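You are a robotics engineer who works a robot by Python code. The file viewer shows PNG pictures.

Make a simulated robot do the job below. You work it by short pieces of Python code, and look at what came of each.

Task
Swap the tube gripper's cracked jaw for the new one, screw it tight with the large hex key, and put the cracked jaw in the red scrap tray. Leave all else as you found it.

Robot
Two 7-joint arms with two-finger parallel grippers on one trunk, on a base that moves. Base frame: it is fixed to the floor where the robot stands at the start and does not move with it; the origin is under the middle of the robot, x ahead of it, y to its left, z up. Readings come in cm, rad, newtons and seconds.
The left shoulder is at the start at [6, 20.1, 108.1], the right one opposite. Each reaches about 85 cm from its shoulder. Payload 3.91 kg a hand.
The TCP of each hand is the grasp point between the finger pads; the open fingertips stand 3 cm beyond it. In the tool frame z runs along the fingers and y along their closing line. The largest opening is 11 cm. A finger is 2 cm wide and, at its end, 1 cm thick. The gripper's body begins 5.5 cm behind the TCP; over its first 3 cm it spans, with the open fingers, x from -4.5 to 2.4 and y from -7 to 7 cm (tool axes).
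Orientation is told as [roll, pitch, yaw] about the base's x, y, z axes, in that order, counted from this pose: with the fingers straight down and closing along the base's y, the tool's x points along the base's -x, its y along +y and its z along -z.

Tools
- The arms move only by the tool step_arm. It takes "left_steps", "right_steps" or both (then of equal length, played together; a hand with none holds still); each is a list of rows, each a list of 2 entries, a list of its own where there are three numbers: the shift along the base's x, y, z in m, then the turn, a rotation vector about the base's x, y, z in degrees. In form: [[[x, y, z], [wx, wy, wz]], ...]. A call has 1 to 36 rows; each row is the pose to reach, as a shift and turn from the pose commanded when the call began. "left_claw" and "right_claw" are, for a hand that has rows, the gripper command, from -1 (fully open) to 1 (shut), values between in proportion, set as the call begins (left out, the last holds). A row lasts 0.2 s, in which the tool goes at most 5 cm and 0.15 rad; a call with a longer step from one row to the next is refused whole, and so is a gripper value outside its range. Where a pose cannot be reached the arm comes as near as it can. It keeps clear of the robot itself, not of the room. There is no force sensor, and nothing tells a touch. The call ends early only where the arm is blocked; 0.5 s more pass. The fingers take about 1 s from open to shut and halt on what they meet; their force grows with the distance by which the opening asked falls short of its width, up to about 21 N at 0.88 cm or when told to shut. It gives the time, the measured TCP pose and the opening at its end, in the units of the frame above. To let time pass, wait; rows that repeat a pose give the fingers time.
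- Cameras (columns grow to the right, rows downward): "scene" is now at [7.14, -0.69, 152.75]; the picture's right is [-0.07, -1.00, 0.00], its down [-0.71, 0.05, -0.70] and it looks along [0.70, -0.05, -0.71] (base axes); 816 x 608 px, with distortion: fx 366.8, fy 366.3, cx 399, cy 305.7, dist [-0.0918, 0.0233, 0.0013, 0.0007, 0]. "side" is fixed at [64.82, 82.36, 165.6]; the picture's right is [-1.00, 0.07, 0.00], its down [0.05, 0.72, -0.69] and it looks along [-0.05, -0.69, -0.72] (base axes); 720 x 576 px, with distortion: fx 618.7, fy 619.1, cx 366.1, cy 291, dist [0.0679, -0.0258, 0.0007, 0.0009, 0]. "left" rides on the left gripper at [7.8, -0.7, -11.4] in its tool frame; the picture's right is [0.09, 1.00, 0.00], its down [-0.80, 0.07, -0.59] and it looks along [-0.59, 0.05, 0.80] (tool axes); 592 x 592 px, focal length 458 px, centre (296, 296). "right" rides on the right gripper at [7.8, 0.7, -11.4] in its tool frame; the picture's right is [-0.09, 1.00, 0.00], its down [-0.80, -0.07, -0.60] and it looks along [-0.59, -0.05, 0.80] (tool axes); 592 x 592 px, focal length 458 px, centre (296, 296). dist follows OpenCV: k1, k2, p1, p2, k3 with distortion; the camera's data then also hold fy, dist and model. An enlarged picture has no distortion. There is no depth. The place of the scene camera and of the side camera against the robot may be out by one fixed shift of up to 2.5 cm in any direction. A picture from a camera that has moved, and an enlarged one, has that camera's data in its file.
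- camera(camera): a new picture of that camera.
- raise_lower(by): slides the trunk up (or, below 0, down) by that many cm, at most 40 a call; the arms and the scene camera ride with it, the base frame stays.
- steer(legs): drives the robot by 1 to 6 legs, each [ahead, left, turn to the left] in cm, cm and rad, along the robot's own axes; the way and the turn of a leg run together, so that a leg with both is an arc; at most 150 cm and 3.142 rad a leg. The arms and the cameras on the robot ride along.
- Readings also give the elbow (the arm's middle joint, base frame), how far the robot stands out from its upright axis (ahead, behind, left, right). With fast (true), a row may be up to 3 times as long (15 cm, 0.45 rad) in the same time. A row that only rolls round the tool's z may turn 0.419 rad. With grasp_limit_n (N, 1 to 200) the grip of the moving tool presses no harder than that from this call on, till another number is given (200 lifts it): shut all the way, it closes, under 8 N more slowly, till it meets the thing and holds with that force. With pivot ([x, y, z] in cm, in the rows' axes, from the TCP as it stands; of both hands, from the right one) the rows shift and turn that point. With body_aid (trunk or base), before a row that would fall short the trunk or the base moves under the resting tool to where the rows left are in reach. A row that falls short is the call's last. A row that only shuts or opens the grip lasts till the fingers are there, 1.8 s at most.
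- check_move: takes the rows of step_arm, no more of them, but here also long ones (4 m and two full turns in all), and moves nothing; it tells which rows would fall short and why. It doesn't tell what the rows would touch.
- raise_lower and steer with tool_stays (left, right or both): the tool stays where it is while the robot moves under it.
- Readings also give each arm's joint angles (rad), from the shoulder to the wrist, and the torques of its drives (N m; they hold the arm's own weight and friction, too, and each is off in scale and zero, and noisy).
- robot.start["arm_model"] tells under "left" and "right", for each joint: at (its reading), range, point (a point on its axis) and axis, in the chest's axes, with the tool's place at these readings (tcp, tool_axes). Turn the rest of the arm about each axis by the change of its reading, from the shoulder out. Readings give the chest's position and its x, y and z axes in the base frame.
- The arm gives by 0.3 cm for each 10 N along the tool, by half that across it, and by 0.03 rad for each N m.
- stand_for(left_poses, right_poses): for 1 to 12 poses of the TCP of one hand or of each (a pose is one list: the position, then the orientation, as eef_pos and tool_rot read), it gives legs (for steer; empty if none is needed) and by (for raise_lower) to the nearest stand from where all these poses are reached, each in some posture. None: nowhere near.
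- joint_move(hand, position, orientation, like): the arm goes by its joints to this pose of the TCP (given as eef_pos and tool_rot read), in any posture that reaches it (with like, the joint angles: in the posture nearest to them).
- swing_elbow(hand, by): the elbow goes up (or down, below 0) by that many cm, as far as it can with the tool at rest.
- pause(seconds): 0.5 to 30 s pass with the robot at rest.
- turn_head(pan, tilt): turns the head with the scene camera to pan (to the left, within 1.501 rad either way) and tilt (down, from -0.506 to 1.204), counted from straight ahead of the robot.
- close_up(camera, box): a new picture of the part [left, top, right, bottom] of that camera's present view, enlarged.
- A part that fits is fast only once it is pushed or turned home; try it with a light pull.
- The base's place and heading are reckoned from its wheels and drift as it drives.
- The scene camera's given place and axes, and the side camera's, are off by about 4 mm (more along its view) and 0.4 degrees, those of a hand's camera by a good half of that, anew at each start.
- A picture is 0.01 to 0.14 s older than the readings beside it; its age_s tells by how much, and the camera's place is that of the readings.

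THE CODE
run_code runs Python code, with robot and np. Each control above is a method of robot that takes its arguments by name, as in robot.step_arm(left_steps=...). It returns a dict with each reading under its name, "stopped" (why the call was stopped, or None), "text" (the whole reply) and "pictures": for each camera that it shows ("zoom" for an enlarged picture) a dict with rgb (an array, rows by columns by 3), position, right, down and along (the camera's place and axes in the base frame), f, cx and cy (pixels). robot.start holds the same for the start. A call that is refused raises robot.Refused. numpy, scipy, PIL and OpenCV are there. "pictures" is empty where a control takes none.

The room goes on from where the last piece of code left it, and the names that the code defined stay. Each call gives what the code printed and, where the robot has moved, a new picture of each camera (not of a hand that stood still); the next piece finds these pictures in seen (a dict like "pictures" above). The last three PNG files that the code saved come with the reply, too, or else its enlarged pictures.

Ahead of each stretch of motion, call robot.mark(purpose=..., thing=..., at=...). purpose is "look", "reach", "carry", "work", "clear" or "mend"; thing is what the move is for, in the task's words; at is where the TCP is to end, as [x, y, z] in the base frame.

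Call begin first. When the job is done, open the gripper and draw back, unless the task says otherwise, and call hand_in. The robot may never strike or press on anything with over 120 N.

Request:
begin()

```text
The code runs in /workdir/runs/start0.
clock: 0.0
left_eef_pos: [35.03, 13.91, 120.22]
left_tool_rot: [0.0, -0.001, 0.0]
left_width: 10.97
left_joint angles: [-0.578, 0.084, -0.045, 1.648, -0.297, 1.592, 0.552]
left_joint torques: [-2.44, -4.52, 1.95, -6.46, 0.04, -0.01, -0.03]
left_elbow: [8.22, 30.01, 140.43]
right_eef_pos: [40.67, -18.42, 113.51]
right_tool_rot: [0.0, 0.001, -0.001]
right_width: 10.97
right_joint angles: [-0.138, 0.19, 0.187, 1.689, -0.372, 1.395, 0.415]
right_joint torques: [-2.93, -7.79, 1.77, -5.86, 0.17, 0.02, -0.09]
right_elbow: [12.09, -30.91, 139.77]
trunk travel left (down, up): [-52.5, 6.5]
robot x, y, heading: [0.09, -0.14, 0.001]
stands out: [45.5, 28.7, 37.7, 37.9]
chest position: [0.11, -0.0, 108.13]
chest axes: [[1.0, 0.0, -0.0013], [0.0, 1.0, 0.0001], [0.0013, -0.0001, 1.0]]
head pan, tilt: [-0.068, 0.787]
at 0 s; pictures: scene, right, left, side
```

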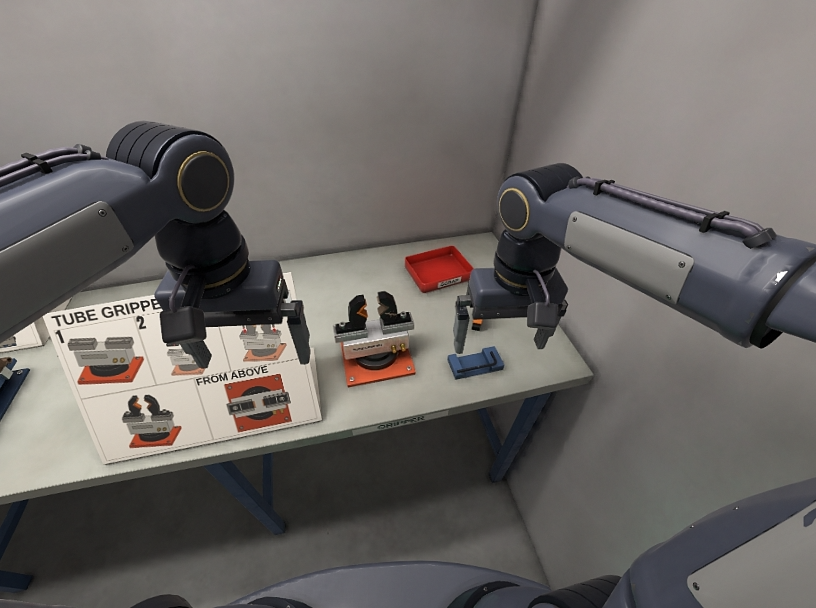

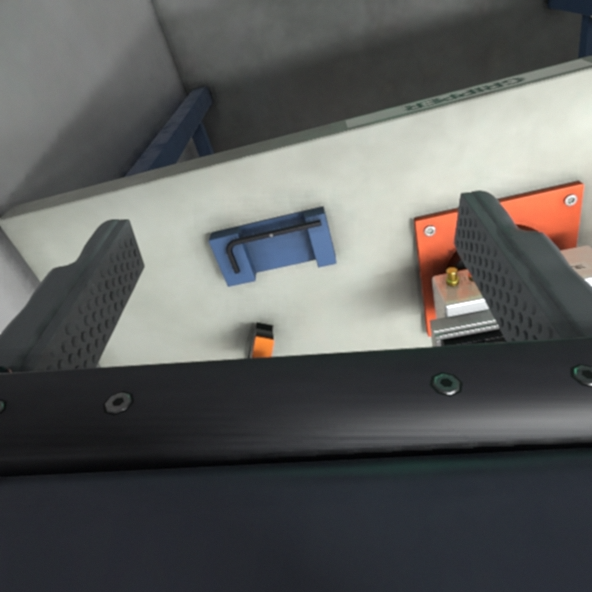

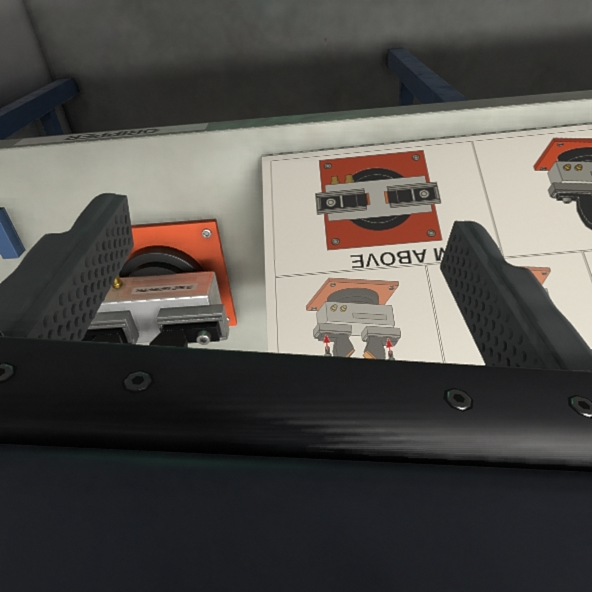

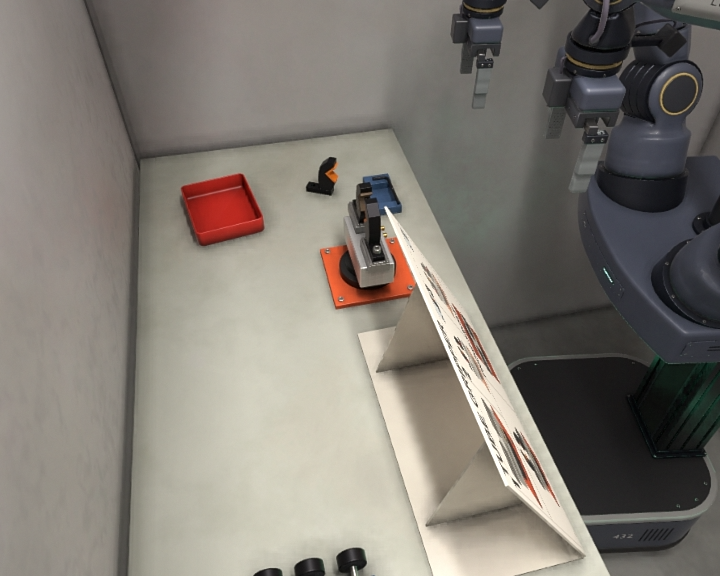

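```python
from PIL import Image
import cv2, os
print(robot.start.keys())
print(robot.start['arm_model'])
def save(p,name):
    Image.fromarray(p['rgb']).save(name)
def zoom(cam,box,name=None):
    r=robot.close_up(camera=cam,box=box)
    p=r['pictures']['zoom']
    if name: save(p,name)
    return p
Z={}
Z['s1']=zoom('scene',[310,270,440,400],'s1.png')
Z['s2']=zoom('scene',[40,270,330,470],'s2.png')
Z['d1']=zoom('side',[290,140,430,320],'d1.png')
for k,p in Z.items(): print(k,p['rgb'].shape,{a:b for a,b in p.items() if a!='rgb'})
```

```text
dict_keys(['stopped', 'text', 'clock', 'left_eef_pos', 'left_tool_rot', 'left_width', 'left_joint angles', 'left_joint torques', 'left_elbow', 'right_eef_pos', 'right_tool_rot', 'right_width', 'right_joint angles', 'right_joint torques', 'right_elbow', 'trunk travel left (down, up)', 'robot x, y, heading', 'stands out', 'chest position', 'chest axes', 'head pan, tilt', 'pictures', 'arm_model'])
{'left': {'at': [-0.57718, 0.0836, -0.04503, 1.64846, -0.29706, 1.59139, 0.55222], 'range': [[-2.25147, 2.25147], [-1.46608, 2.05949], [-2.56563, 2.56563], [0.03491, 2.6529], [-2.86234, 2.86234], [-2.00713, 2.00713], [-3.00197, 3.00197]], 'point': [[5.88, 14.63, -15.09], [5.86, 20.15, 0.03], [6.56, 23.18, 9.68], [8.19, 30.25, 32.2], [16.68, 25.01, 32.42], [34.73, 13.87, 32.88], [34.74, 13.87, 25.88]], 'axis': [[-0.0012, 0.343, 0.9394], [0.546, 0.7872, -0.2867], [-0.0688, -0.299, -0.9518], [0.5079, 0.8107, -0.2913], [-0.8508, 0.5251, -0.022], [0.5252, 0.851, 0.0014], [-0.0018, -0.0004, 1.0]], 'slides': [False, False, False, False, False, False, False], 'tcp': [34.77, 13.88, 12.38], 'tool_axes': [[-1.0, 0.0008, -0.0018], [0.0008, 1.0, 0.0005], [0.0018, 0.0004, -1.0]]}, 'right': {'at': [-0.13875, 0.19007, 0.1864, 1.68965, -0.3721, 1.39382, 0.41452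], 'range': [[-2.25147, 2.25147], [-1.46608, 2.05949], [-2.56563, 2.56563], [0.03491, 2.6529], [-2.86234, 2.86234], [-2.00713, 2.00713], [-3.00197, 3.00197]], 'point': [[5.88, -14.61, -15.09], [5.86, -20.13, 0.03], [7.75, -23.3, 9.48], [12.15, -30.68, 31.52], [21.15, -26.73, 29.78], [40.28, -18.33, 26.08], [40.29, -18.33, 19.08]], 'axis': [[0.0012, 0.3428, -0.9394], [-0.1387, 0.9304, 0.3394], [0.1859, -0.3121, 0.9317], [-0.3166, 0.8786, 0.3575], [0.9016, 0.3958, -0.1745], [-0.4021, 0.9156, -0.0006], [0.0016, 0.0001, -1.0]], 'slides': [False, False, False, False, False, False, False], 'tcp': [40.31, -18.33, 5.58], 'tool_axes': [[-1.0, 0.0008, -0.0016], [0.0008, 1.0, 0.0001], [0.0016, 0.0001, -1.0]]}}
s1 (606, 816, 3) {'position': array([  7.14,  -0.69, 152.75]), 'right': array([-0.0677, -0.9977,  0.    ]), 'down': array([-0.7081,  0.0481, -0.7044]), 'along': array([ 0.7028, -0.0477, -0.7098]), 'f': 1689.5, 'cx': 520.2, 'cy': 166.0, 'age_s': 0.041}
s2 (606, 816, 3) {'position': array([  7.14,  -0.69, 152.75]), 'right': array([-0.0677, -0.9977,  0.    ]), 'down': array([-0.7081,  0.0481, -0.7044]), 'along': array([ 0.7028, -0.0477, -0.7098]), 'f': 928.6, 'cx': 991.4, 'cy': 126.4, 'age_s': 0.041}
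d1 (579, 720, 3) {'position': array([ 64.82,  82.36, 165.6 ]), 'right': array([-0.9975,  0.0707,  0.    ]), 'down': array([ 0.0513,  0.7231, -0.6889]), 'along': array([-0.0487, -0.6872, -0.7249]), 'f': 1995.2, 'cx': 379.6, 'cy': 485.0, 'age_s': 0.013}
at 0 s; pictures: s1.png, s2.png, d1.png
```

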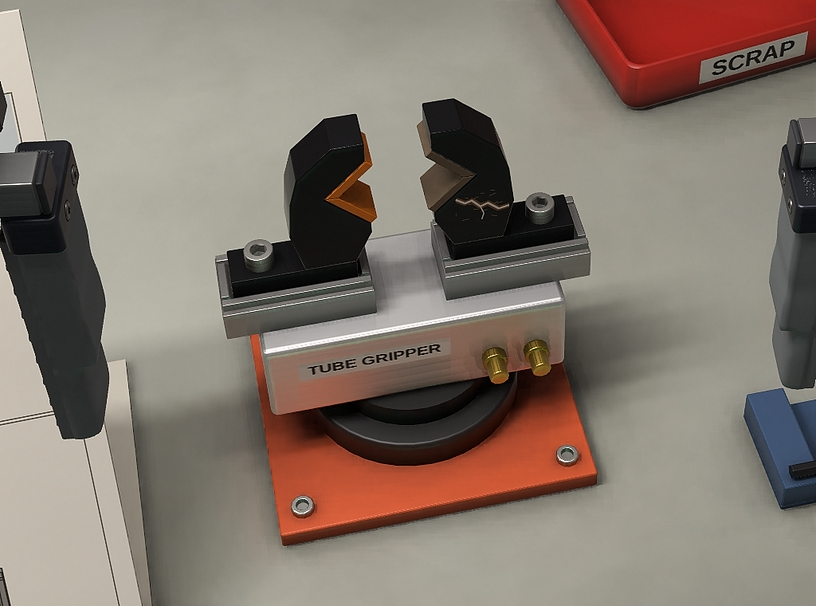

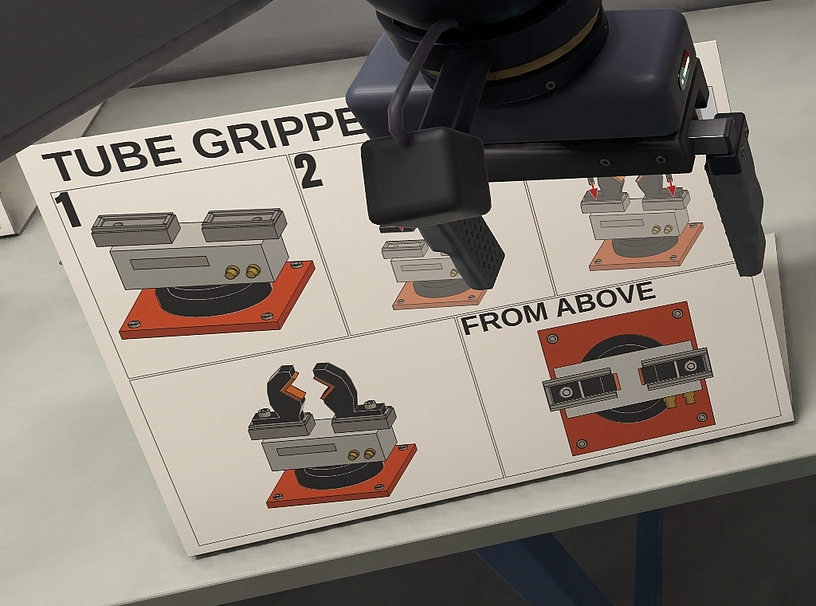

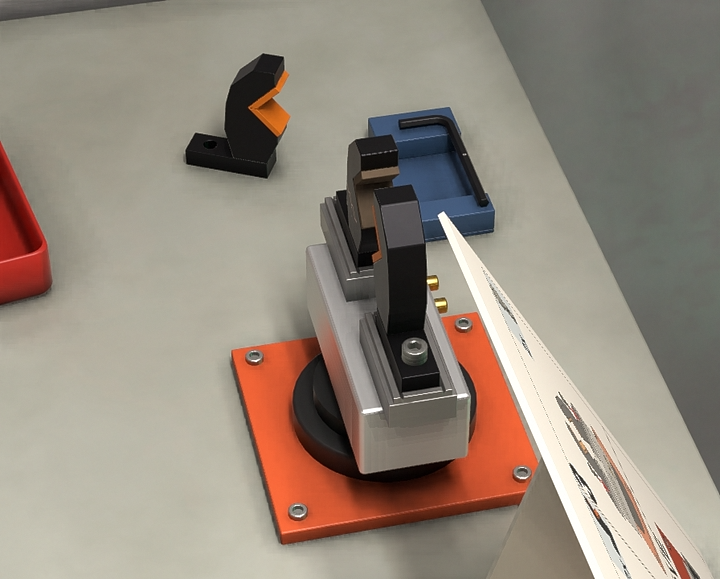

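```python
Z['s3']=zoom('scene',[360,280,428,348],'s3.png')
Z['r1']=zoom('right',[190,190,360,360],'r1.png')
Z['d2']=zoom('side',[295,140,415,240],'d2.png')
for k in ['s3','r1','d2']:
    p=Z[k]; print(k,p['rgb'].shape,{a:b for a,b in p.items() if a!='rgb'})
for k,p in robot.start['pictures'].items(): print(k,p['rgb'].shape,{a:b for a,b in p.items() if a!='rgb'})
```

```text
s3 (606, 816, 3) {'position': array([  7.14,  -0.69, 152.75]), 'right': array([-0.0677, -0.9977,  0.    ]), 'down': array([-0.7081,  0.0481, -0.7044]), 'along': array([ 0.7028, -0.0477, -0.7098]), 'f': 3254.4, 'cx': 452.6, 'cy': 228.9, 'age_s': 0.041}
r1 (592, 592, 3) {'position': array([ 32.93, -17.58, 124.99]), 'right': array([0.0875, 0.9962, 0.0021]), 'down': array([ 0.8015, -0.0716,  0.5938]), 'along': array([ 0.5917, -0.0503, -0.8047]), 'f': 1596.0, 'cx': 369.1, 'cy': 369.1, 'age_s': 0.033}
d2 (579, 720, 3) {'position': array([ 64.82,  82.36, 165.6 ]), 'right': array([-0.9975,  0.0707,  0.    ]), 'down': array([ 0.0513,  0.7231, -0.6889]), 'along': array([-0.0487, -0.6872, -0.7249]), 'f': 3598.1, 'cx': 424.5, 'cy': 874.8, 'age_s': 0.013}
scene (608, 816, 3) {'position': array([  7.14,  -0.69, 152.75]), 'right': array([-0.0677, -0.9977,  0.    ]), 'down': array([-0.7081,  0.0481, -0.7044]), 'along': array([ 0.7028, -0.0477, -0.7098]), 'f': 366.8, 'cx': 399.0, 'cy': 305.7, 'fy': 366.3, 'dist': array([-0.0918,  0.0233,  0.0013,  0.0007,  0.    ]), 'model': 'radial', 'age_s': 0.041}
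right (592, 592, 3) {'position': array([ 32.93, -17.58, 124.99]), 'right': array([0.0875, 0.9962, 0.0021]), 'down': array([ 0.8015, -0.0716,  0.5938]), 'along': array([ 0.5917, -0.0503, -0.8047]), 'f': 458.3, 'cx': 296.0, 'cy': 296.0, 'age_s': 0.033}
left (592, 592, 3) {'position': array([ 27.36,  13.03, 131.78]), 'right': array([-8.690e-02,  9.962e-01, -9.000e-04]), 'down': array([0.8021, 0.0705, 0.5931]), 'along': array([ 0.5909,  0.0508, -0.8051]), 'f': 458.3, 'cx': 296.0, 'cy': 296.0, 'age_s': 0.04}
side (576, 720, 3) {'position': array([ 64.82,  82.36, 165.6 ]), 'right': array([-0.9975,  0.0707,  0.    ]), 'down': array([ 0.0513,  0.7231, -0.6889]), 'along': array([-0.0487, -0.6872, -0.7249]), 'f': 618.7, 'cx': 366.1, 'cy': 291.0, 'fy': 619.1, 'dist': array([ 0.0679, -0.0258,  0.0007,  0.0009,  0.    ]), 'model': 'radial', 'age_s': 0.013}
at 0 s; pictures: s3.png, r1.png, d2.png
```

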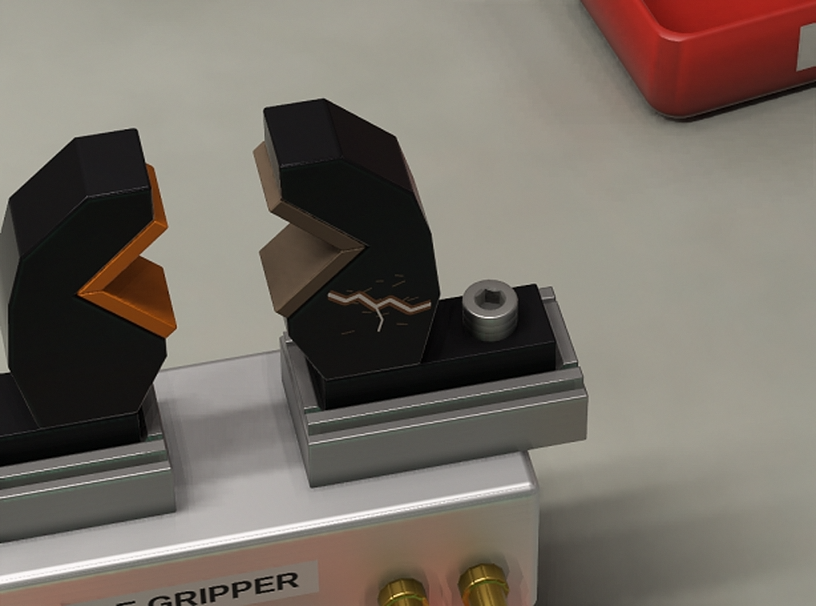

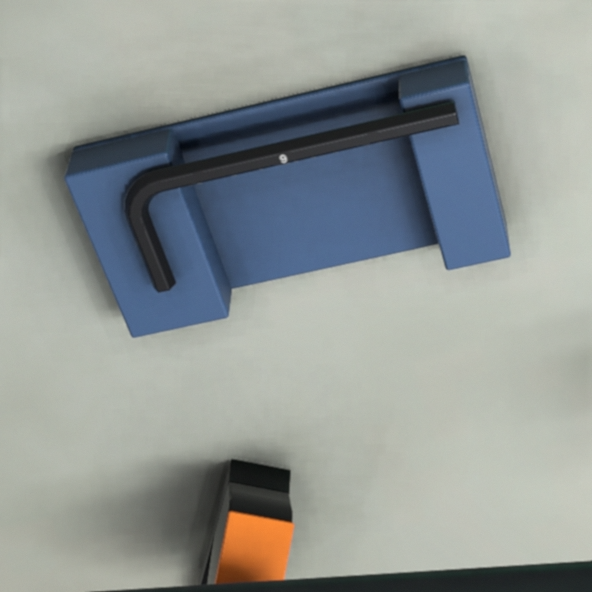

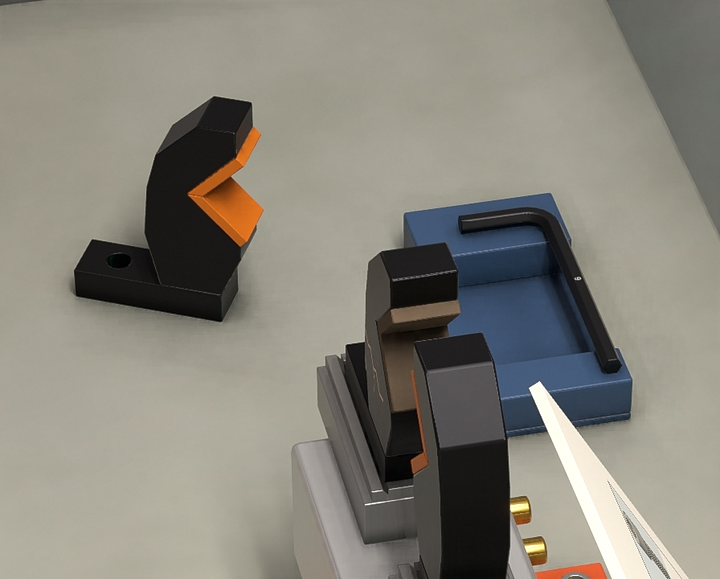

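```python
Z['l1']=zoom('left',[260,130,480,360],'l1.png')
Z['s4']=zoom('scene',[140,310,310,400],'s4.png')
Z['s5']=zoom('scene',[430,300,520,390],'s5.png')
```

```text
at 0 s; pictures: l1.png, s4.png, s5.png
```

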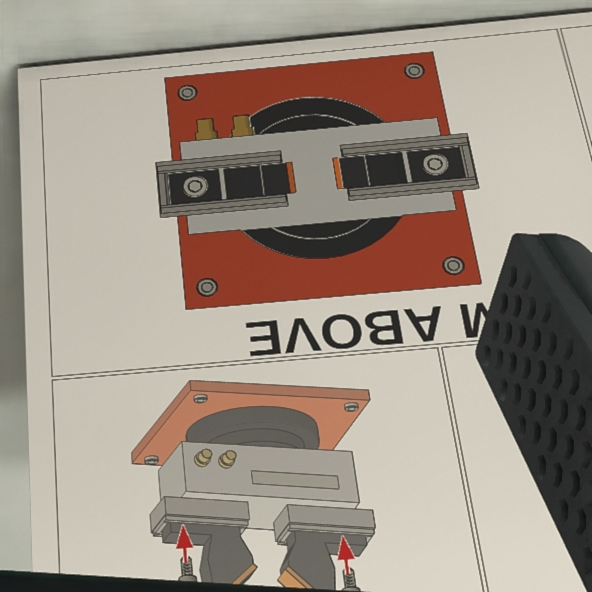

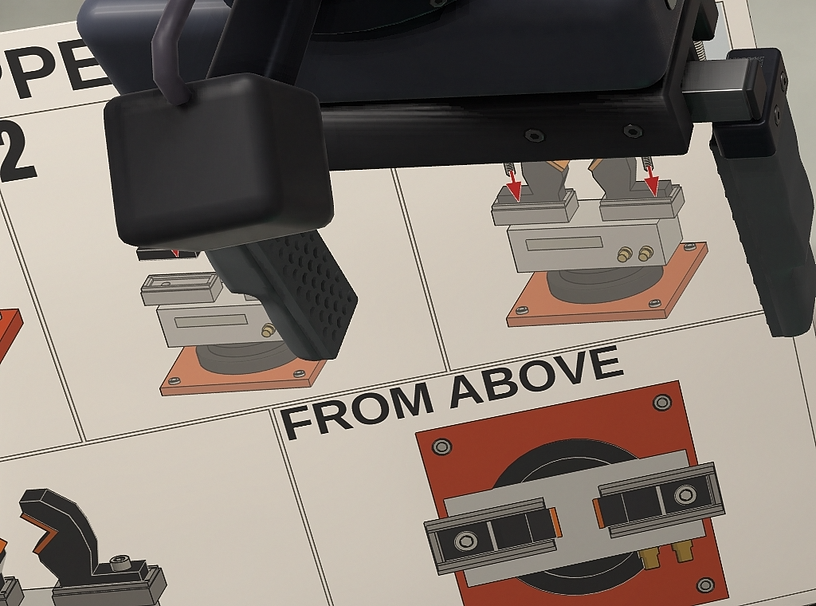

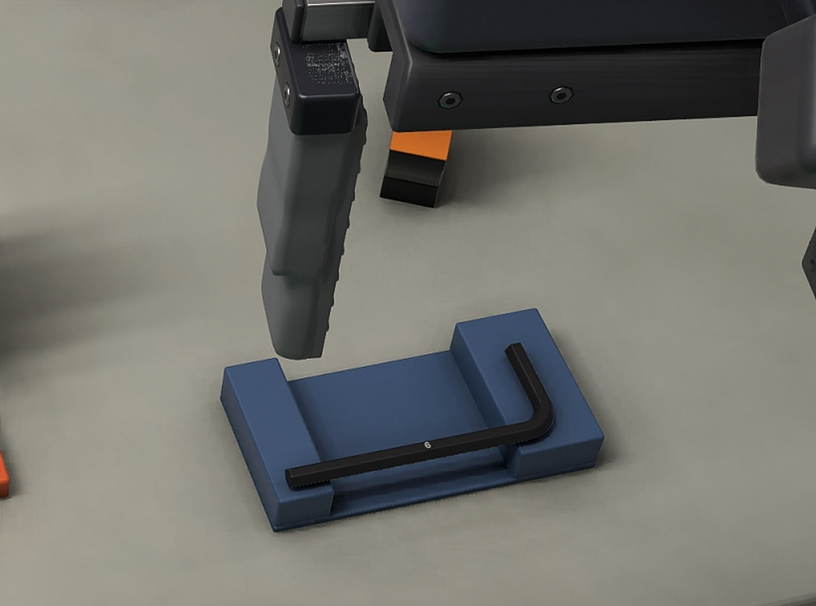

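```python
Z['s6']=zoom('scene',[0,290,130,450],'s6.png')
Z['d3']=zoom('side',[200,480,420,576],'d3.png')
def ray(p,u,v):
    f=p['f']; fy=p.get('fy',f)
    if 'dist' in p and p['dist'] is not None:
        K=np.array([[f,0,p['cx']],[0,fy,p['cy']],[0,0,1]])
        x,y=cv2.undistortPoints(np.array([[[u,v]]],float),K,np.array(p['dist']))[0,0]
    else:
        x=(u-p['cx'])/f; y=(v-p['cy'])/fy
    d=np.array(p['right'])*x+np.array(p['down'])*y+np.array(p['along'])
    return np.array(p['position'],float),d/np.linalg.norm(d)
def tri(*obs):
    A=np.zeros((3,3));b=np.zeros(3);R=[]
    for p,u,v in obs:
        o,d=ray(p,u,v);M=np.eye(3)-np.outer(d,d);A+=M;b+=M@o;R.append((o,M))
    X=np.linalg.solve(A,b)
    return X,[round(float(np.linalg.norm(M@(X-o))),2) for o,M in R]
def onz(p,u,v,z):
    o,d=ray(p,u,v);return o+d*(z-o[2])/d[2]
def proj(p,X):
    X=np.array(X,float)-p['position']
    x=X@p['right']/(X@p['along']);y=X@p['down']/(X@p['along'])
    if 'dist' in p and p['dist'] is not None:
        k1,k2,p1,p2,k3=p['dist'];r2=x*x+y*y;k=1+k1*r2+k2*r2**2+k3*r2**3
        x,y=x*k+2*p1*x*y+p2*(r2+2*x*x),y*k+p1*(r2+2*y*y)+2*p2*x*y
    return np.array([p['cx']+p['f']*x,p['cy']+p.get('fy',p['f'])*y])
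np.set_printoptions(precision=2,suppress=True)
print('key 6 mark',tri((Z['r1'],283.5,158.5),(Z['s5'],427.5,445)),tri((Z['r1'],283.5,158.5),(Z['d2'],578,278.5)),tri((Z['s5'],427.5,445),(Z['d2'],578,278.5)))
print('holder corner',tri((Z['r1'],133,336),(Z['s5'],538,309)),tri((Z['r1'],133,336),(Z['d2'],404,213)))
S0=robot.start['pictures']
print('plate screw near-right',tri((S0['right'],430.5,231),(Z['s1'],567,454)),tri((S0['right'],430.5,231),(Z['d1'],463.5,323)))
print('plate screw near-left',tri((S0['right'],571,200),(Z['s1'],302,505)),tri((S0['right'],571,200),(Z['d1'],521.5,472)),tri((S0['right'],571,200),(S0['left'],206.5,234)))
print('left screw',tri((Z['s1'],258,249),(Z['d1'],414,346)),tri((Z['s1'],258,249),(S0['left'],204,340)))
```

```text
key 6 mark (array([ 55.58, -22.24,  82.85]), [0.32, 0.32]) (array([ 52.58, -21.21,  87.53]), [0.75, 0.75]) (array([ 52.09, -20.92,  87.27]), [0.12, 0.12])
holder corner (array([ 62.48, -28.18,  81.39]), [0.4, 0.4]) (array([ 58.34, -26.3 ,  87.  ]), [0.67, 0.67])
plate screw near-right (array([55.68, -6.14, 84.05]), [0.43, 0.43]) (array([54.14, -6.35, 86.26]), [0.72, 0.72])
plate screw near-left (array([53.27,  6.71, 84.52]), [0.41, 0.41]) (array([52.18,  6.16, 86.12]), [0.7, 0.7]) (array([52.39,  5.32, 87.26]), [0.08, 0.08])
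left screw (array([57.85,  7.57, 96.97]), [0.12, 0.12]) (array([ 55.62,   7.08, 100.26]), [0.46, 0.46])
at 0 s; pictures: s6.png, d3.png
```

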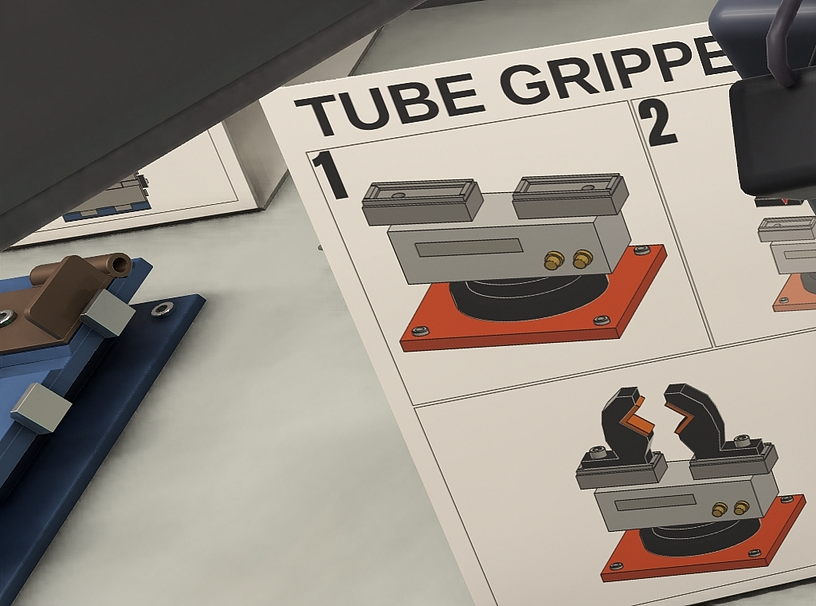

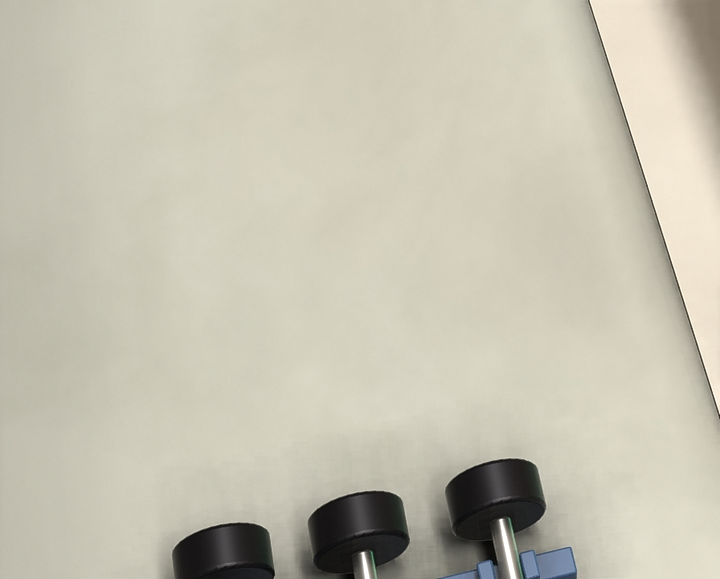

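```python
Z['r2']=zoom('right',[400,160,592,352],'r2.png')
Z['l2']=zoom('left',[90,180,280,370],'l2.png')
Z['r3']=zoom('right',[222,200,322,300],'r3.png')
```

```text
at 0 s; pictures: r2.png, l2.png, r3.png
```

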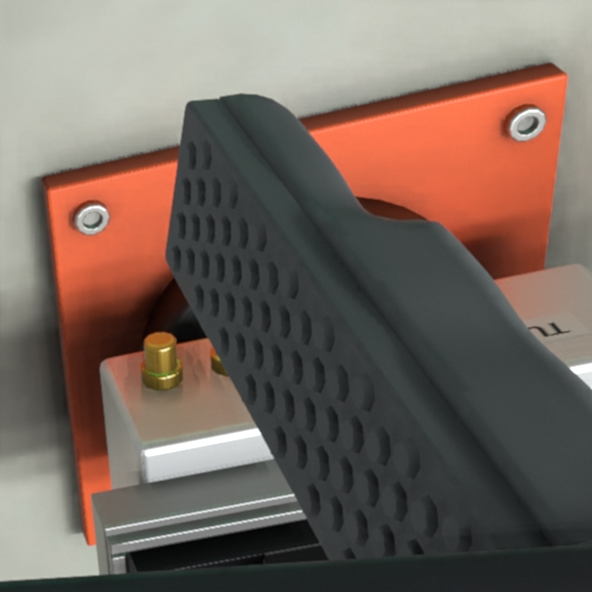

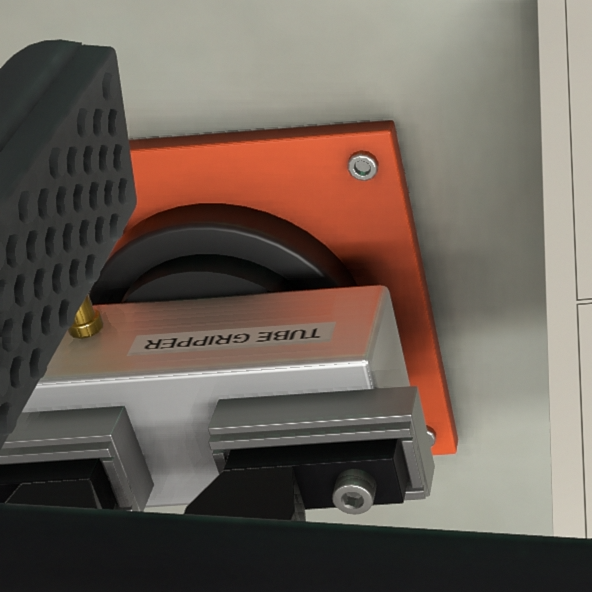

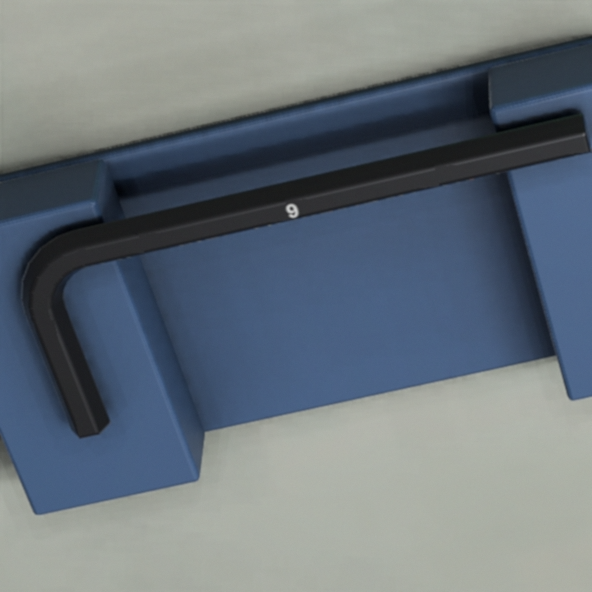

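```python
Z['d4']=zoom('side',[310,195,430,315],'d4.png')
Z['d5']=zoom('side',[440,30,640,210],'d5.png')
Z['s7']=zoom('scene',[395,235,505,320],'s7.png')
```

```text
at 0 s; pictures: d4.png, d5.png, s7.png
```

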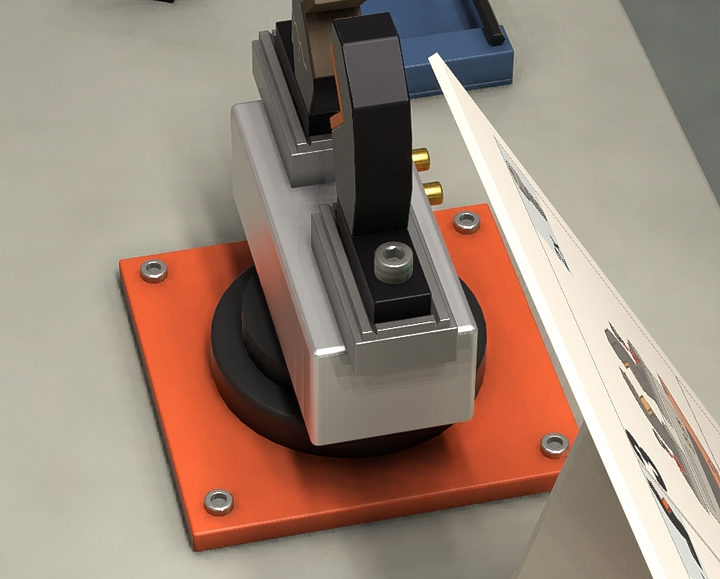

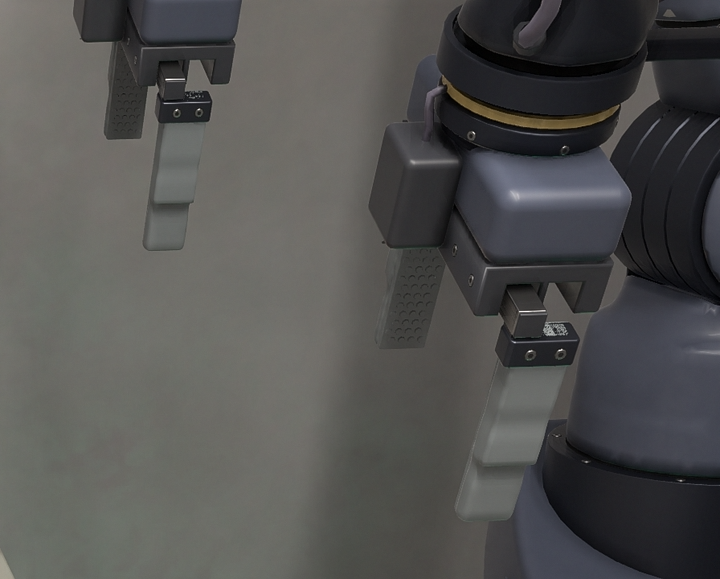

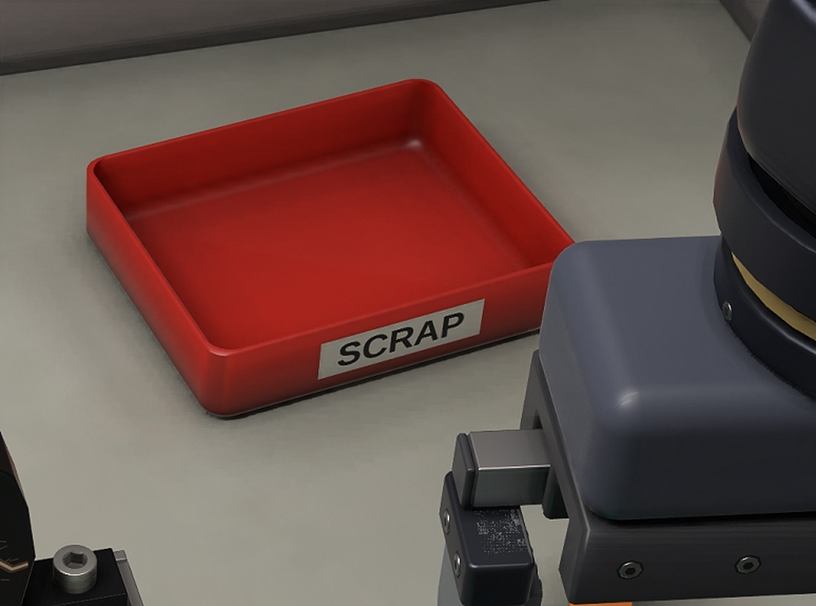

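```python
from scipy.spatial.transform import Rotation as Rot
from scipy.optimize import least_squares
R0=np.diag([-1.,1,-1])
def toolR(rpy): return Rot.from_euler('xyz',rpy).as_matrix()@R0
st=robot.start
def toolpt(r,h,p): return np.array(r[h+'_eef_pos'])+toolR(r[h+'_tool_rot'])@np.array(p,float)
camof={'s':'scene','d':'side','l':'left','r':'right'}
obs={
'NL':[('s1',302,504),('d4',555,442),('l2',363,166),('r2',526,124)],
'NR':[('s1',567,454),('d4',467,219),('r2',92,218)],
'Lscrew':[('s1',258,249),('d4',394,254),('l2',353,498)],
'pNL':[('s1',281,537),('l2',395,129),('r2',567,73)],
'pNR':[('s1',598,473),('r2',49,187),('d4',487,204)],
'pFL':[('d4',193,535),('l2',457,453)],
'pFR':[('d4',119,260),('r2',87,545)],
'mark':[('s5',427.5,445),('r3',292.5,211),('d2',578,278.5)],
'hFR':[('r1',133,336),('s5',538,309),('d2',404,213)],
'hNR':[('r1',66,177),('s5',604,435),('d2',552,194)],
'hFL':[('r1',511,254),('s5',223,367)],
'brass':[('s1',541,367),('r2',160,340),('d4',428,158)],
}
known=[('d5',482,519,toolpt(st,'left',[0,6.3,3])),('d5',401,348,toolpt(st,'left',[0,-5.5,3])),('d5',163,249,toolpt(st,'right',[0,6.3,3])),('d5',122,138,toolpt(st,'right',[0,-5.5,3])),
('s5',298,357,toolpt(st,'right',[1,5.9,3])),('s1',82,437,toolpt(st,'left',[1,-5.9,3]))]
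def adj(p,c):
    q=dict(p);R=Rot.from_rotvec(c[3:6]).as_matrix()
    q['position']=np.array(p['position'])+c[:3]
    for k in('right','down','along'): q[k]=R@np.array(p[k])
    return q
names=list(obs)
def unpack(x):
    sh=x[:3];C={}
    for i,c in enumerate('sdlr'):
        v=x[3+6*i:9+6*i].copy()
        if c in 'sd': v[:3]+=sh
        C[c]=v
    return C,x[27:].reshape(-1,3)
def res(x):
    C,P=unpack(x);r=[]
    for n,X in zip(names,P):
        for k,u,v in obs[n]: r+=list((proj(adj(Z[k],C[k[0]]),X)-[u,v])/1.5)
    for k,u,v,X in known: r+=list((proj(adj(Z[k],C[k[0]]),X)-[u,v])/5)
    r+=list(x[:3]/1.5)
    for i,c in enumerate('sdlr'):
        s=1 if c in 'sd' else .6
        r+=list(x[3+6*i:6+6*i]/(.3*s))+list(x[6+6*i:9+6*i]/(np.radians(.3)*s))
    return np.array(r)
x0=np.r_[np.zeros(27),np.concatenate([tri(*[(Z[k],u,v) for k,u,v in obs[n]])[0] for n in names])]
sol=least_squares(res,x0);C,P=unpack(sol.x)
print('shift',sol.x[:3],'cost',sol.cost)
for c in C: print(c,C[c][:3],np.degrees(C[c][3:]))
for n,X in zip(names,P): print(n,X)
print(res(sol.x))
```

```text
shift [ 0.72 -0.86 -0.11] cost 11.797299854169198
s [ 0.66 -0.9  -0.09] [-0.03 -0.26  0.1 ]
d [ 0.81 -0.86 -0.14] [-0.09 -0.04  0.29]
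l [-0.08  0.2  -0.07] [0.15 0.08 0.08]
r [-0.07 -0.19 -0.03] [-0.15  0.03 -0.13]
NL [52.79  5.54 86.17]
NR [54.84 -6.96 86.12]
Lscrew [58.98  6.7  96.99]
pNL [51.49  6.6  85.64]
pNR [53.88 -8.28 85.72]
pFL [66.27  9.   85.84]
pFR [68.73 -5.92 85.76]
mark [ 53.41 -21.94  87.19]
hFR [ 59.28 -27.19  86.5 ]
hNR [ 53.8  -28.03  86.54]
hFL [ 57.5  -15.94  86.42]
brass [56.64 -5.83 90.42]
[ 0.6  -0.16  0.06 -0.04  0.42 -0.11  0.07  0.05  0.33 -0.44  0.49  0.44
 -0.02  0.17 -0.04  0.3  -0.19 -0.25  0.13 -0.01 -0.6  -1.02 -0.12 -0.14
 -0.28 -0.55 -0.81  0.26 -0.59  0.63  0.68  0.12  0.1   0.13 -0.12  0.14
 -0.09 -0.08  0.04 -0.1   0.25 -0.78  0.11 -0.47 -0.27  0.01 -0.65 -0.03
 -0.57 -0.48  0.39  0.34  0.25 -0.12 -0.05  0.55 -0.59 -0.63  0.22  0.5
  0.25  0.59  0.52  1.04  0.46  0.26 -0.5  -0.24  0.1   0.07 -0.06  0.69
 -0.34 -0.07  0.02  0.38  1.14 -0.52 -1.01  0.98  0.48 -0.57 -0.07 -0.19
 -0.13  0.08 -0.09 -0.88  0.34  0.29  0.01 -0.09 -0.31 -0.14  0.97 -0.43
  1.12 -0.38  0.86  0.44  0.42 -0.39 -1.03 -0.17 -0.85  0.15 -0.71]
at 0 s; pictures: none, as the robot has not moved
```

```python
def A(k): return adj(Z[k],C[k[0]])
def T(*o): 
    X,e=tri(*[(A(k),u,v) for k,u,v in o]); return X,e
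print('R screw', onz(A('s3'),490,297,96.99), onz(A('s1'),540,201,96.99))
print('cracked top corners',T(('s3',263,107),('d2',381,251)),T(('s3',324,99),('d2',381,250)))
for nm,a in dict(ct1=(263,107),ct2=(324,99),ct3=(344,158),ct4=(279,166)).items(): print(nm,onz(A('s3'),*a,102.3))
for nm,a in dict(ct1=(381,251),ct2=(446,243),ct3=(456,272),ct4=(391,281)).items(): print(nm,onz(A('d2'),*a,102.3))
print('left jaw top',T(('s3',136,129),('d4',331,19)),T(('s3',149,188),('d4',389,13)),T(('s3',76,138),('d4',339,42)),T(('s3',85,197),('d4',398,36)))
print('left foot outer near top',T(('s1',231,279),('d4',431,290),('l2',408,471)))
print('left slide near outer top',T(('s1',222,305),('d4',457,330),('l2',420,415)))
print('holder bottom NL',T(('s5',274,531),('d2',631,420),('r1',466,56)))
print('key tip', T(('s5',289,479),('d2',612,367),('r3',586,133)))
print('key short tip', T(('s5',513,346),('d2',462,224),('r3',91,430)))
SS={k:adj(S0[k],C[dict(scene='s',side='d',left='l',right='r')[k]]) for k in S0}
print('table corner',tri((SS['scene'],594,376),(SS['side'],392,129),(SS['right'],0,217)))
print('board top right',tri((SS['scene'],291,271),(SS['side'],388,207)))
print('board top left',tri((SS['scene'],44,315),(SS['side'],509,487)))
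print('board bottom right',tri((SS['scene'],322,420),(SS['left'],262,156)))
```

```text
R screw [61.11 -6.01 96.99] [61.13 -6.03 96.99]
cracked top corners (array([ 61.23,  -1.09, 103.8 ]), [0.4, 0.4]) (array([ 61.4 ,  -2.27, 103.35]), [0.02, 0.02])
ct1 [ 62.34  -0.88 102.3 ]
ct2 [ 62.52  -2.27 102.3 ]
ct3 [ 60.54  -2.64 102.3 ]
ct4 [ 60.38  -1.18 102.3 ]
ct1 [ 61.35  -3.67 102.3 ]
ct2 [ 59.44  -3.92 102.3 ]
ct3 [ 59.24  -2.52 102.3 ]
ct4 [ 61.14  -2.22 102.3 ]
left jaw top (array([ 60.77,   1.92, 103.31]), [0.04, 0.04]) (array([ 58.83,   1.65, 103.29]), [0.01, 0.01]) (array([ 60.57,   3.23, 103.33]), [0.06, 0.06]) (array([ 58.62,   3.02, 103.35]), [0.02, 0.02])
left foot outer near top (array([57.89,  8.15, 96.53]), [0.29, 0.07, 0.32])
left slide near outer top (array([57.05,  8.54, 95.15]), [0.32, 0.13, 0.19])
holder bottom NL (array([ 51.97, -16.86,  84.82]), [0.02, 0.04, 0.03])
key tip (array([ 52.63, -17.26,  86.84]), [0.04, 0.02, 0.02])
key short tip (array([ 57.31, -25.78,  87.  ]), [0.03, 0.06, 0.06])
table corner (array([ 50.78, -48.7 ,  84.25]), [0.01, 0.2, 0.21])
board top right (array([ 58.39,  14.24, 111.66]), [0.25, 0.25])
board top left (array([ 50.91,  55.57, 111.21]), [0.19, 0.19])
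board bottom right (array([43.55, 11.32, 85.91]), [0.03, 0.03])
at 0 s; pictures: none, as the robot has not moved
```

```python
SC=np.array([61.12,-6.02,97.0]); fy=np.radians(99.4)
U=np.array([np.cos(fy),np.sin(fy),0]); V=np.array([np.sin(fy),-np.cos(fy),0]); W=np.array([0,0,1.])
def onplane(p,u,v,X0,n):
    o,d=ray(p,u,v);return o+d*((X0-o)@n)/(d@n)
def fx(X): return np.array([(X-SC)@U,(X-SC)@V,X[2]])
print('cracked jaw near face')
for a in [(279,166),(344,158),(408,189),(433,237),(439,298),(421,362),(325,379),(288,331),(287,319),(368,247),(281,200),(554,340),(556,370),(326,409)]:
    print(a,fx(onplane(A('s3'),*a,SC-1.0*V,V)))
print('slide')
for a in [(309,443),(585,394),(587,438),(310,487)]:
    print(a,fx(onplane(A('s3'),*a,SC-1.8*V,V)))
for a in [(307,421),(581,371),(541,289),(553,287),(575,364)]:
    print(a,fx(onz(A('s3'),*a,95.4)))
print('new jaw')
for a in [(76,296),(221,320),(238,291)]: print(a,onz(A('d2'),*a,84.8))
for z in (86.0,86.2):
  for a in [(75,268),(91,240),(221,291),(119,260)]: print(a,onz(A('d2'),*a,z))
print('front foot corners',T(('d2',221,320),('s5',380,198),('r1',290,470)))
print(onz(A('s5'),380,198,84.8),onz(A('s5'),435,207,84.8),onz(A('r1'),290,470,84.8),onz(A('r1'),231,460,84.8))
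for a in [(214,97),(252,102),(236,132),(198,127)]: print(a,onz(A('d2'),*a,93.2))
print('tray')
for a in [(93,162),(425,80),(218,353)]: print(a,onz(A('s7'),*a,87.8))
print(tri((A('s7'),90,163),(SS['side'],199,232)),tri((A('s7'),215,354),(SS['side'],264,219)),tri((A('s7'),428,79),(SS['side'],181,187)))
print('holder')
for k,pts in [('r1',[(66,177),(133,336),(228,317),(167,151),(403,106),(446,269),(511,254),(469,82)])]:
    for a in pts: print(a,onz(A(k),*a,86.55))
print(onz(A('r1'),232,288,85.1),onz(A('r1'),440,243,85.1))
for a in [(586,143),(400,185),(200,225),(110,245),(45,300),(88,433)]: print(a,onz(A('r3'),*a,87.15))
print('table front edge',[onz(SS['right'],*a,84.8) for a in [(0,217),(346,128),(592,66)]])
```

```text
cracked jaw near face
(279, 166) [  5.06  -1.   103.33]
(344, 158) [  3.61  -1.   103.26]
(408, 189) [  2.18  -1.   101.99]
(433, 237) [  1.61  -1.   100.34]
(439, 298) [ 1.48 -1.   98.31]
(421, 362) [ 1.92 -1.   96.24]
(325, 379) [ 4.23 -1.   96.22]
(288, 331) [ 5.05 -1.   98.06]
(287, 319) [ 5.06 -1.   98.46]
(368, 247) [  3.12  -1.   100.37]
(281, 200) [  5.05  -1.   102.29]
(554, 340) [-1.32 -1.   96.21]
(556, 370) [-1.39 -1.   95.14]
(326, 409) [ 4.24 -1.   95.17]
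slide
(309, 443) [ 4.81 -1.8  94.99]
(585, 394) [-1.9  -1.8  95.01]
(587, 438) [-2.  -1.8 93.4]
(310, 487) [ 4.84 -1.8  93.41]
(307, 421) [ 4.78 -1.47 95.4 ]
(581, 371) [-1.9 -1.4 95.4]
(541, 289) [-1.64  1.45 95.4 ]
(553, 287) [-1.94  1.45 95.4 ]
(575, 364) [-1.81 -1.15 95.4 ]
new jaw
(76, 296) [ 71.45 -25.29  84.8 ]
(221, 320) [ 66.19 -23.51  84.8 ]
(238, 291) [ 65.53 -25.19  84.8 ]
(75, 268) [ 71.4  -25.37  86.  ]
(91, 240) [ 70.82 -27.02  86.  ]
(221, 291) [ 66.14 -23.64  86.  ]
(119, 260) [ 69.8  -25.74  86.  ]
(75, 268) [ 71.39 -25.1   86.2 ]
(91, 240) [ 70.81 -26.75  86.2 ]
(221, 291) [ 66.14 -23.38  86.2 ]
(119, 260) [ 69.79 -25.47  86.2 ]
front foot corners (array([ 66.17, -23.38,  84.84]), [0.05, 0.08, 0.02])
[ 66.11 -23.34  84.8 ] [ 65.54 -25.28  84.8 ] [ 66.22 -23.4   84.8 ] [ 65.63 -25.27  84.8 ]
(214, 97) [ 66.04 -25.22  93.2 ]
(252, 102) [ 64.73 -24.83  93.2 ]
(236, 132) [ 65.34 -23.07  93.2 ]
(198, 127) [ 66.64 -23.45  93.2 ]
tray
(93, 162) [92.33 -9.16 87.8 ]
(425, 80) [ 97.08 -23.71  87.8 ]
(218, 353) [ 80.27 -12.94  87.8 ]
(array([91.19, -8.94, 88.64]), [0.01, 0.01]) (array([ 79.42, -12.62,  88.32]), [0.18, 0.18]) (array([ 96.59, -23.72,  88.21]), [0.01, 0.01])
holder
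(66, 177) [ 53.8  -28.04  86.55]
(133, 336) [ 59.25 -27.15  86.55]
(228, 317) [ 58.82 -24.27  86.55]
(167, 151) [ 53.25 -25.14  86.55]
(403, 106) [ 52.47 -18.65  86.55]
(446, 269) [ 57.73 -17.82  86.55]
(511, 254) [ 57.39 -15.95  86.55]
(469, 82) [ 51.93 -16.86  86.55]
[ 58.77 -24.24  85.1 ] [ 57.75 -17.95  85.1 ]
(586, 143) [ 52.67 -17.27  87.15]
(400, 185) [ 53.14 -20.22  87.15]
(200, 225) [ 53.57 -23.44  87.15]
(110, 245) [ 53.8  -24.92  87.15]
(45, 300) [ 54.71 -26.13  87.15]
(88, 433) [ 57.31 -25.86  87.15]
table front edge [array([ 50.36, -48.09,  84.8 ]), array([ 44.92, -14.58,  84.8 ]), array([41.85,  5.01, 84.8 ])]
at 0 s; pictures: none, as the robot has not moved
```

```python
print('leg feet',onz(SS['scene'],497,480,0),onz(SS['scene'],280,533,0),onz(SS['scene'],268,505,0),onz(SS['scene'],25,590,0))
print('leg tops',onz(SS['scene'],540,395,80),onz(SS['scene'],222,466,80))
print('base front (side cam)',[onz(SS['side'],*a,z) for a,z in [((507,365),28),((585,520),28),((560,545),10),((700,510),28)]])
print('chest front',[onz(SS['side'],*a,95) for a in [(581,230),(600,285),(640,340)]],[onz(SS['scene'],*a,97) for a in [(400,562),(300,575),(500,575)]])
def rpy(R): return Rot.from_matrix(R@R0).as_euler('xyz')
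def Rz(d): return Rot.from_euler('z',d,degrees=True).as_matrix()
def Rax(a,d): return Rot.from_rotvec(np.array(a,float)/np.linalg.norm(a)*np.radians(d)).as_matrix()
L=[]
for ph in (60,120,180,240,300):
    yaw=99.4+ph; R=Rz(yaw)@R0
    L.append(list(SC+np.array([0,0,5.2])+4*np.array([np.cos(np.radians(yaw)),np.sin(np.radians(yaw)),0]))+list(rpy(R)))
Rr=[[53.05,-19.8,89]+list(rpy(Rz(98.4)@R0)),[67,-24.6,92]+list(rpy(Rz(-19.4)@R0)),[60.6,-3,102]+list(rpy(Rz(99.4)@R0)),[86,-17,93]+list(rpy(Rax([0,1,0],-20)@R0))]
print(robot.stand_for(left_poses=L,right_poses=Rr))
print(robot.stand_for(left_poses=L,right_poses=Rr[:3]+[[86,-17,93,0,0,0]]))
```

```text
leg feet [ 57.82 -44.75   0.  ] [43.59 40.55  0.  ] [53.81 46.67  0.  ] [ 28.93 128.19   0.  ]
leg tops [ 49.47 -36.65  80.  ] [37.46 31.96 80.  ]
base front (side cam) [array([ 20.43, -18.76,  28.  ]), array([12.87, 24.66, 28.  ]), array([14.05, 23.  , 10.  ]), array([-13.43,  23.67,  28.  ])]
chest front [array([23.47,  2.45, 95.  ]), array([24.51, 15.59, 95.  ]), array([22.45, 26.83, 95.  ])] [array([16.58, -2.29, 97.  ]), array([15.8 , 10.54, 97.  ]), array([ 14.14, -14.89,  97.  ])]
{'stopped': None, 'text': 'legs: [[22.5, -15.0, 0.0], [0.0, 0.0, 0.262]]\nby: 0.0', 'legs': [[22.5, -15.0, 0.0], [0.0, 0.0, 0.262]], 'by': 0.0, 'pictures': {}}
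{'stopped': None, 'text': 'legs: [[22.5, -15.0, 0.0], [0.0, 0.0, 0.262]]\nby: 0.0', 'legs': [[22.5, -15.0, 0.0], [0.0, 0.0, 0.262]], 'by': 0.0, 'pictures': {}}
at 0 s; pictures: scene, side
```

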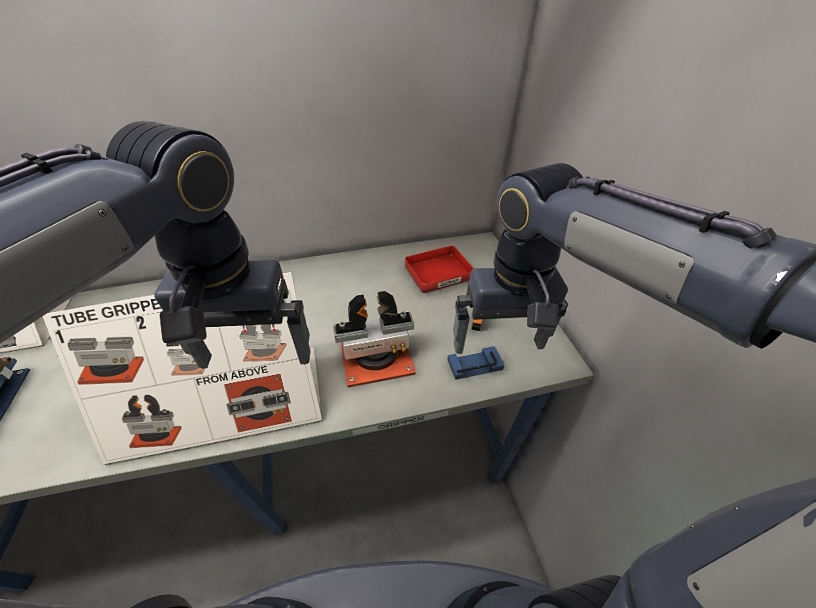

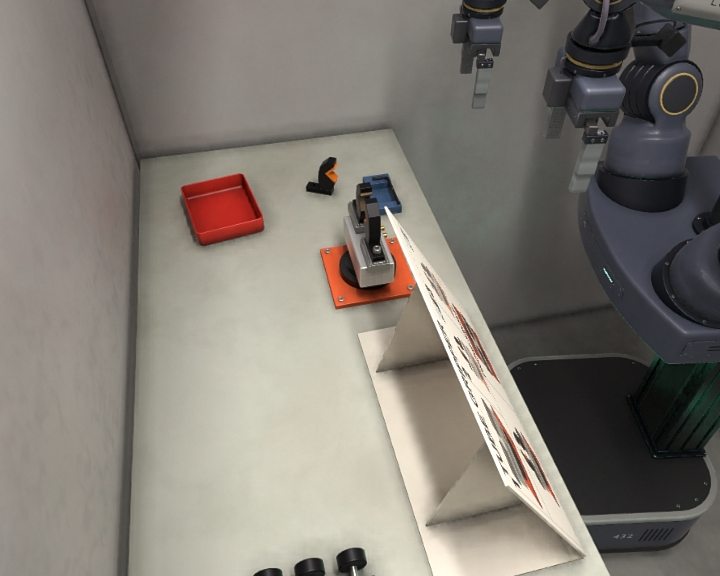

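```python
AM=robot.start['arm_model']
def fk(h,q,chest=None,axes=None):
    m=AM[h];Tm=np.eye(4);pts=[]
    for i in range(7):
        a=np.array(m['axis'][i]);a=a/np.linalg.norm(a);p=np.array(m['point'][i])
        pts.append((Tm@np.r_[p,1])[:3])
        R=Rot.from_rotvec(a*(q[i]-m['at'][i])).as_matrix();Ti=np.eye(4);Ti[:3,:3]=R;Ti[:3,3]=p-R@p;Tm=Tm@Ti
    pos=(Tm@np.r_[m['tcp'],1])[:3];R=Tm[:3,:3]@np.array(m['tool_axes']).T
    pts=np.array(pts)
    if chest is not None:
        Rc=np.eye(3) if axes is None else np.array(axes).T
        pos=Rc@pos+chest;R=Rc@R;pts=pts@Rc.T+chest
    return pos,R,pts
def ik(h,pos,R,q0,chest,w=0.02):
    lo,hi=np.array(AM[h]['range']).T
    def f(q):
        p,Rq,_=fk(h,q,chest)
        return np.r_[p-pos,20*Rot.from_matrix(Rq@R.T).as_rotvec(),w*(q-q0)]
    s=least_squares(f,np.clip(q0,lo+.02,hi-.02),bounds=(lo+.01,hi-.01))
    return s.x,np.linalg.norm(s.fun[:6])
def path(h,poses,chest,q=None,n=8):
    q=np.array(AM[h]['at']) if q is None else q
    p0,Ra,_=fk(h,q,chest)
    for nm,p,R in poses:
        rv=Rot.from_matrix(R@Ra.T).as_rotvec();em=0
        for t in np.linspace(0,1,n+1)[1:]:
            q,e=ik(h,p0+(np.array(p)-p0)*t,Rot.from_rotvec(rv*t).as_matrix()@Ra,q,chest);em=max(em,e)
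        print(h,nm,q,round(em,2),'elbow',fk(h,q,chest)[2][3]);p0=np.array(p,float);Ra=R
    return q
def dirv(d): return np.array([np.cos(np.radians(d)),np.sin(np.radians(d)),0])
ch=np.array([16.1,-4,108.13])
Rg=Rax([1,0,0],55)@R0; Rrc=Rax([1,0,0],-35)@R0
path('right',[('key',[53.05,-19.8,89],Rz(98.4)@R0),('hand',[58,-12,117],Rg),('oldjaw',[60.6,-3,103],Rz(99.4)@R0),('newjaw',[67,-24.6,92],Rz(160.6)@R0),('tray',[86,-17,93],Rax([0,1,0],-20)@R0)],ch)
path('left',[('hand',[55.5,-9,117],Rrc)]+[(ph,SC+[0,0,5.2]+4*dirv(99.4+ph),Rz(99.4+ph)@R0) for ph in (300,240,180,120,60)],ch)
```

```text
right key [ 0.07  0.6   0.26  2.14 -0.86  0.67 -0.82] 0.0 elbow [ 40.96 -35.03 133.9 ]
right hand [ 0.32  0.24  0.47  1.75  0.55  1.15 -0.09] 0.0 elbow [ 29.63 -37.82 138.1 ]
right oldjaw [-0.26  0.73  0.47  1.54 -0.62  1.23 -0.77] 0.0 elbow [ 43.79 -27.19 133.78]
right newjaw [ 0.36  0.79  0.56  1.6  -0.88  1.07 -2.2 ] 0.0 elbow [ 44.53 -40.15 127.56]
right tray [-0.16  1.09 -0.05  0.96 -0.46  0.83  0.35] 0.0 elbow [ 51.47 -24.94 124.62]
left hand [-0.52  0.34  0.05  1.64  0.23  1.03  0.47] 0.0 elbow [ 31.61  21.83 140.05]
left 300 [-0.7   0.76 -0.31  1.44 -0.11  1.12  1.2 ] 0.0 elbow [ 39.78  10.36 136.29]
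left 240 [-0.59  0.83 -0.05  1.34 -0.28  1.18  0.33] 0.0 elbow [ 42.54  10.92 134.46]
left 180 [-0.52  0.82  0.19  1.4  -0.44  1.2  -0.52] 0.0 elbow [ 43.38  12.54 134.05]
left 120 [-0.38  0.76  0.43  1.57 -0.59  1.19 -1.41] 0.0 elbow [ 43.53  16.57 134.18]
left 60 [-0.15  0.73  0.65  1.67 -0.72  1.23 -2.4 ] 0.0 elbow [ 44.12  21.64 133.08]
at 0 s; pictures: none, as the robot has not moved
```

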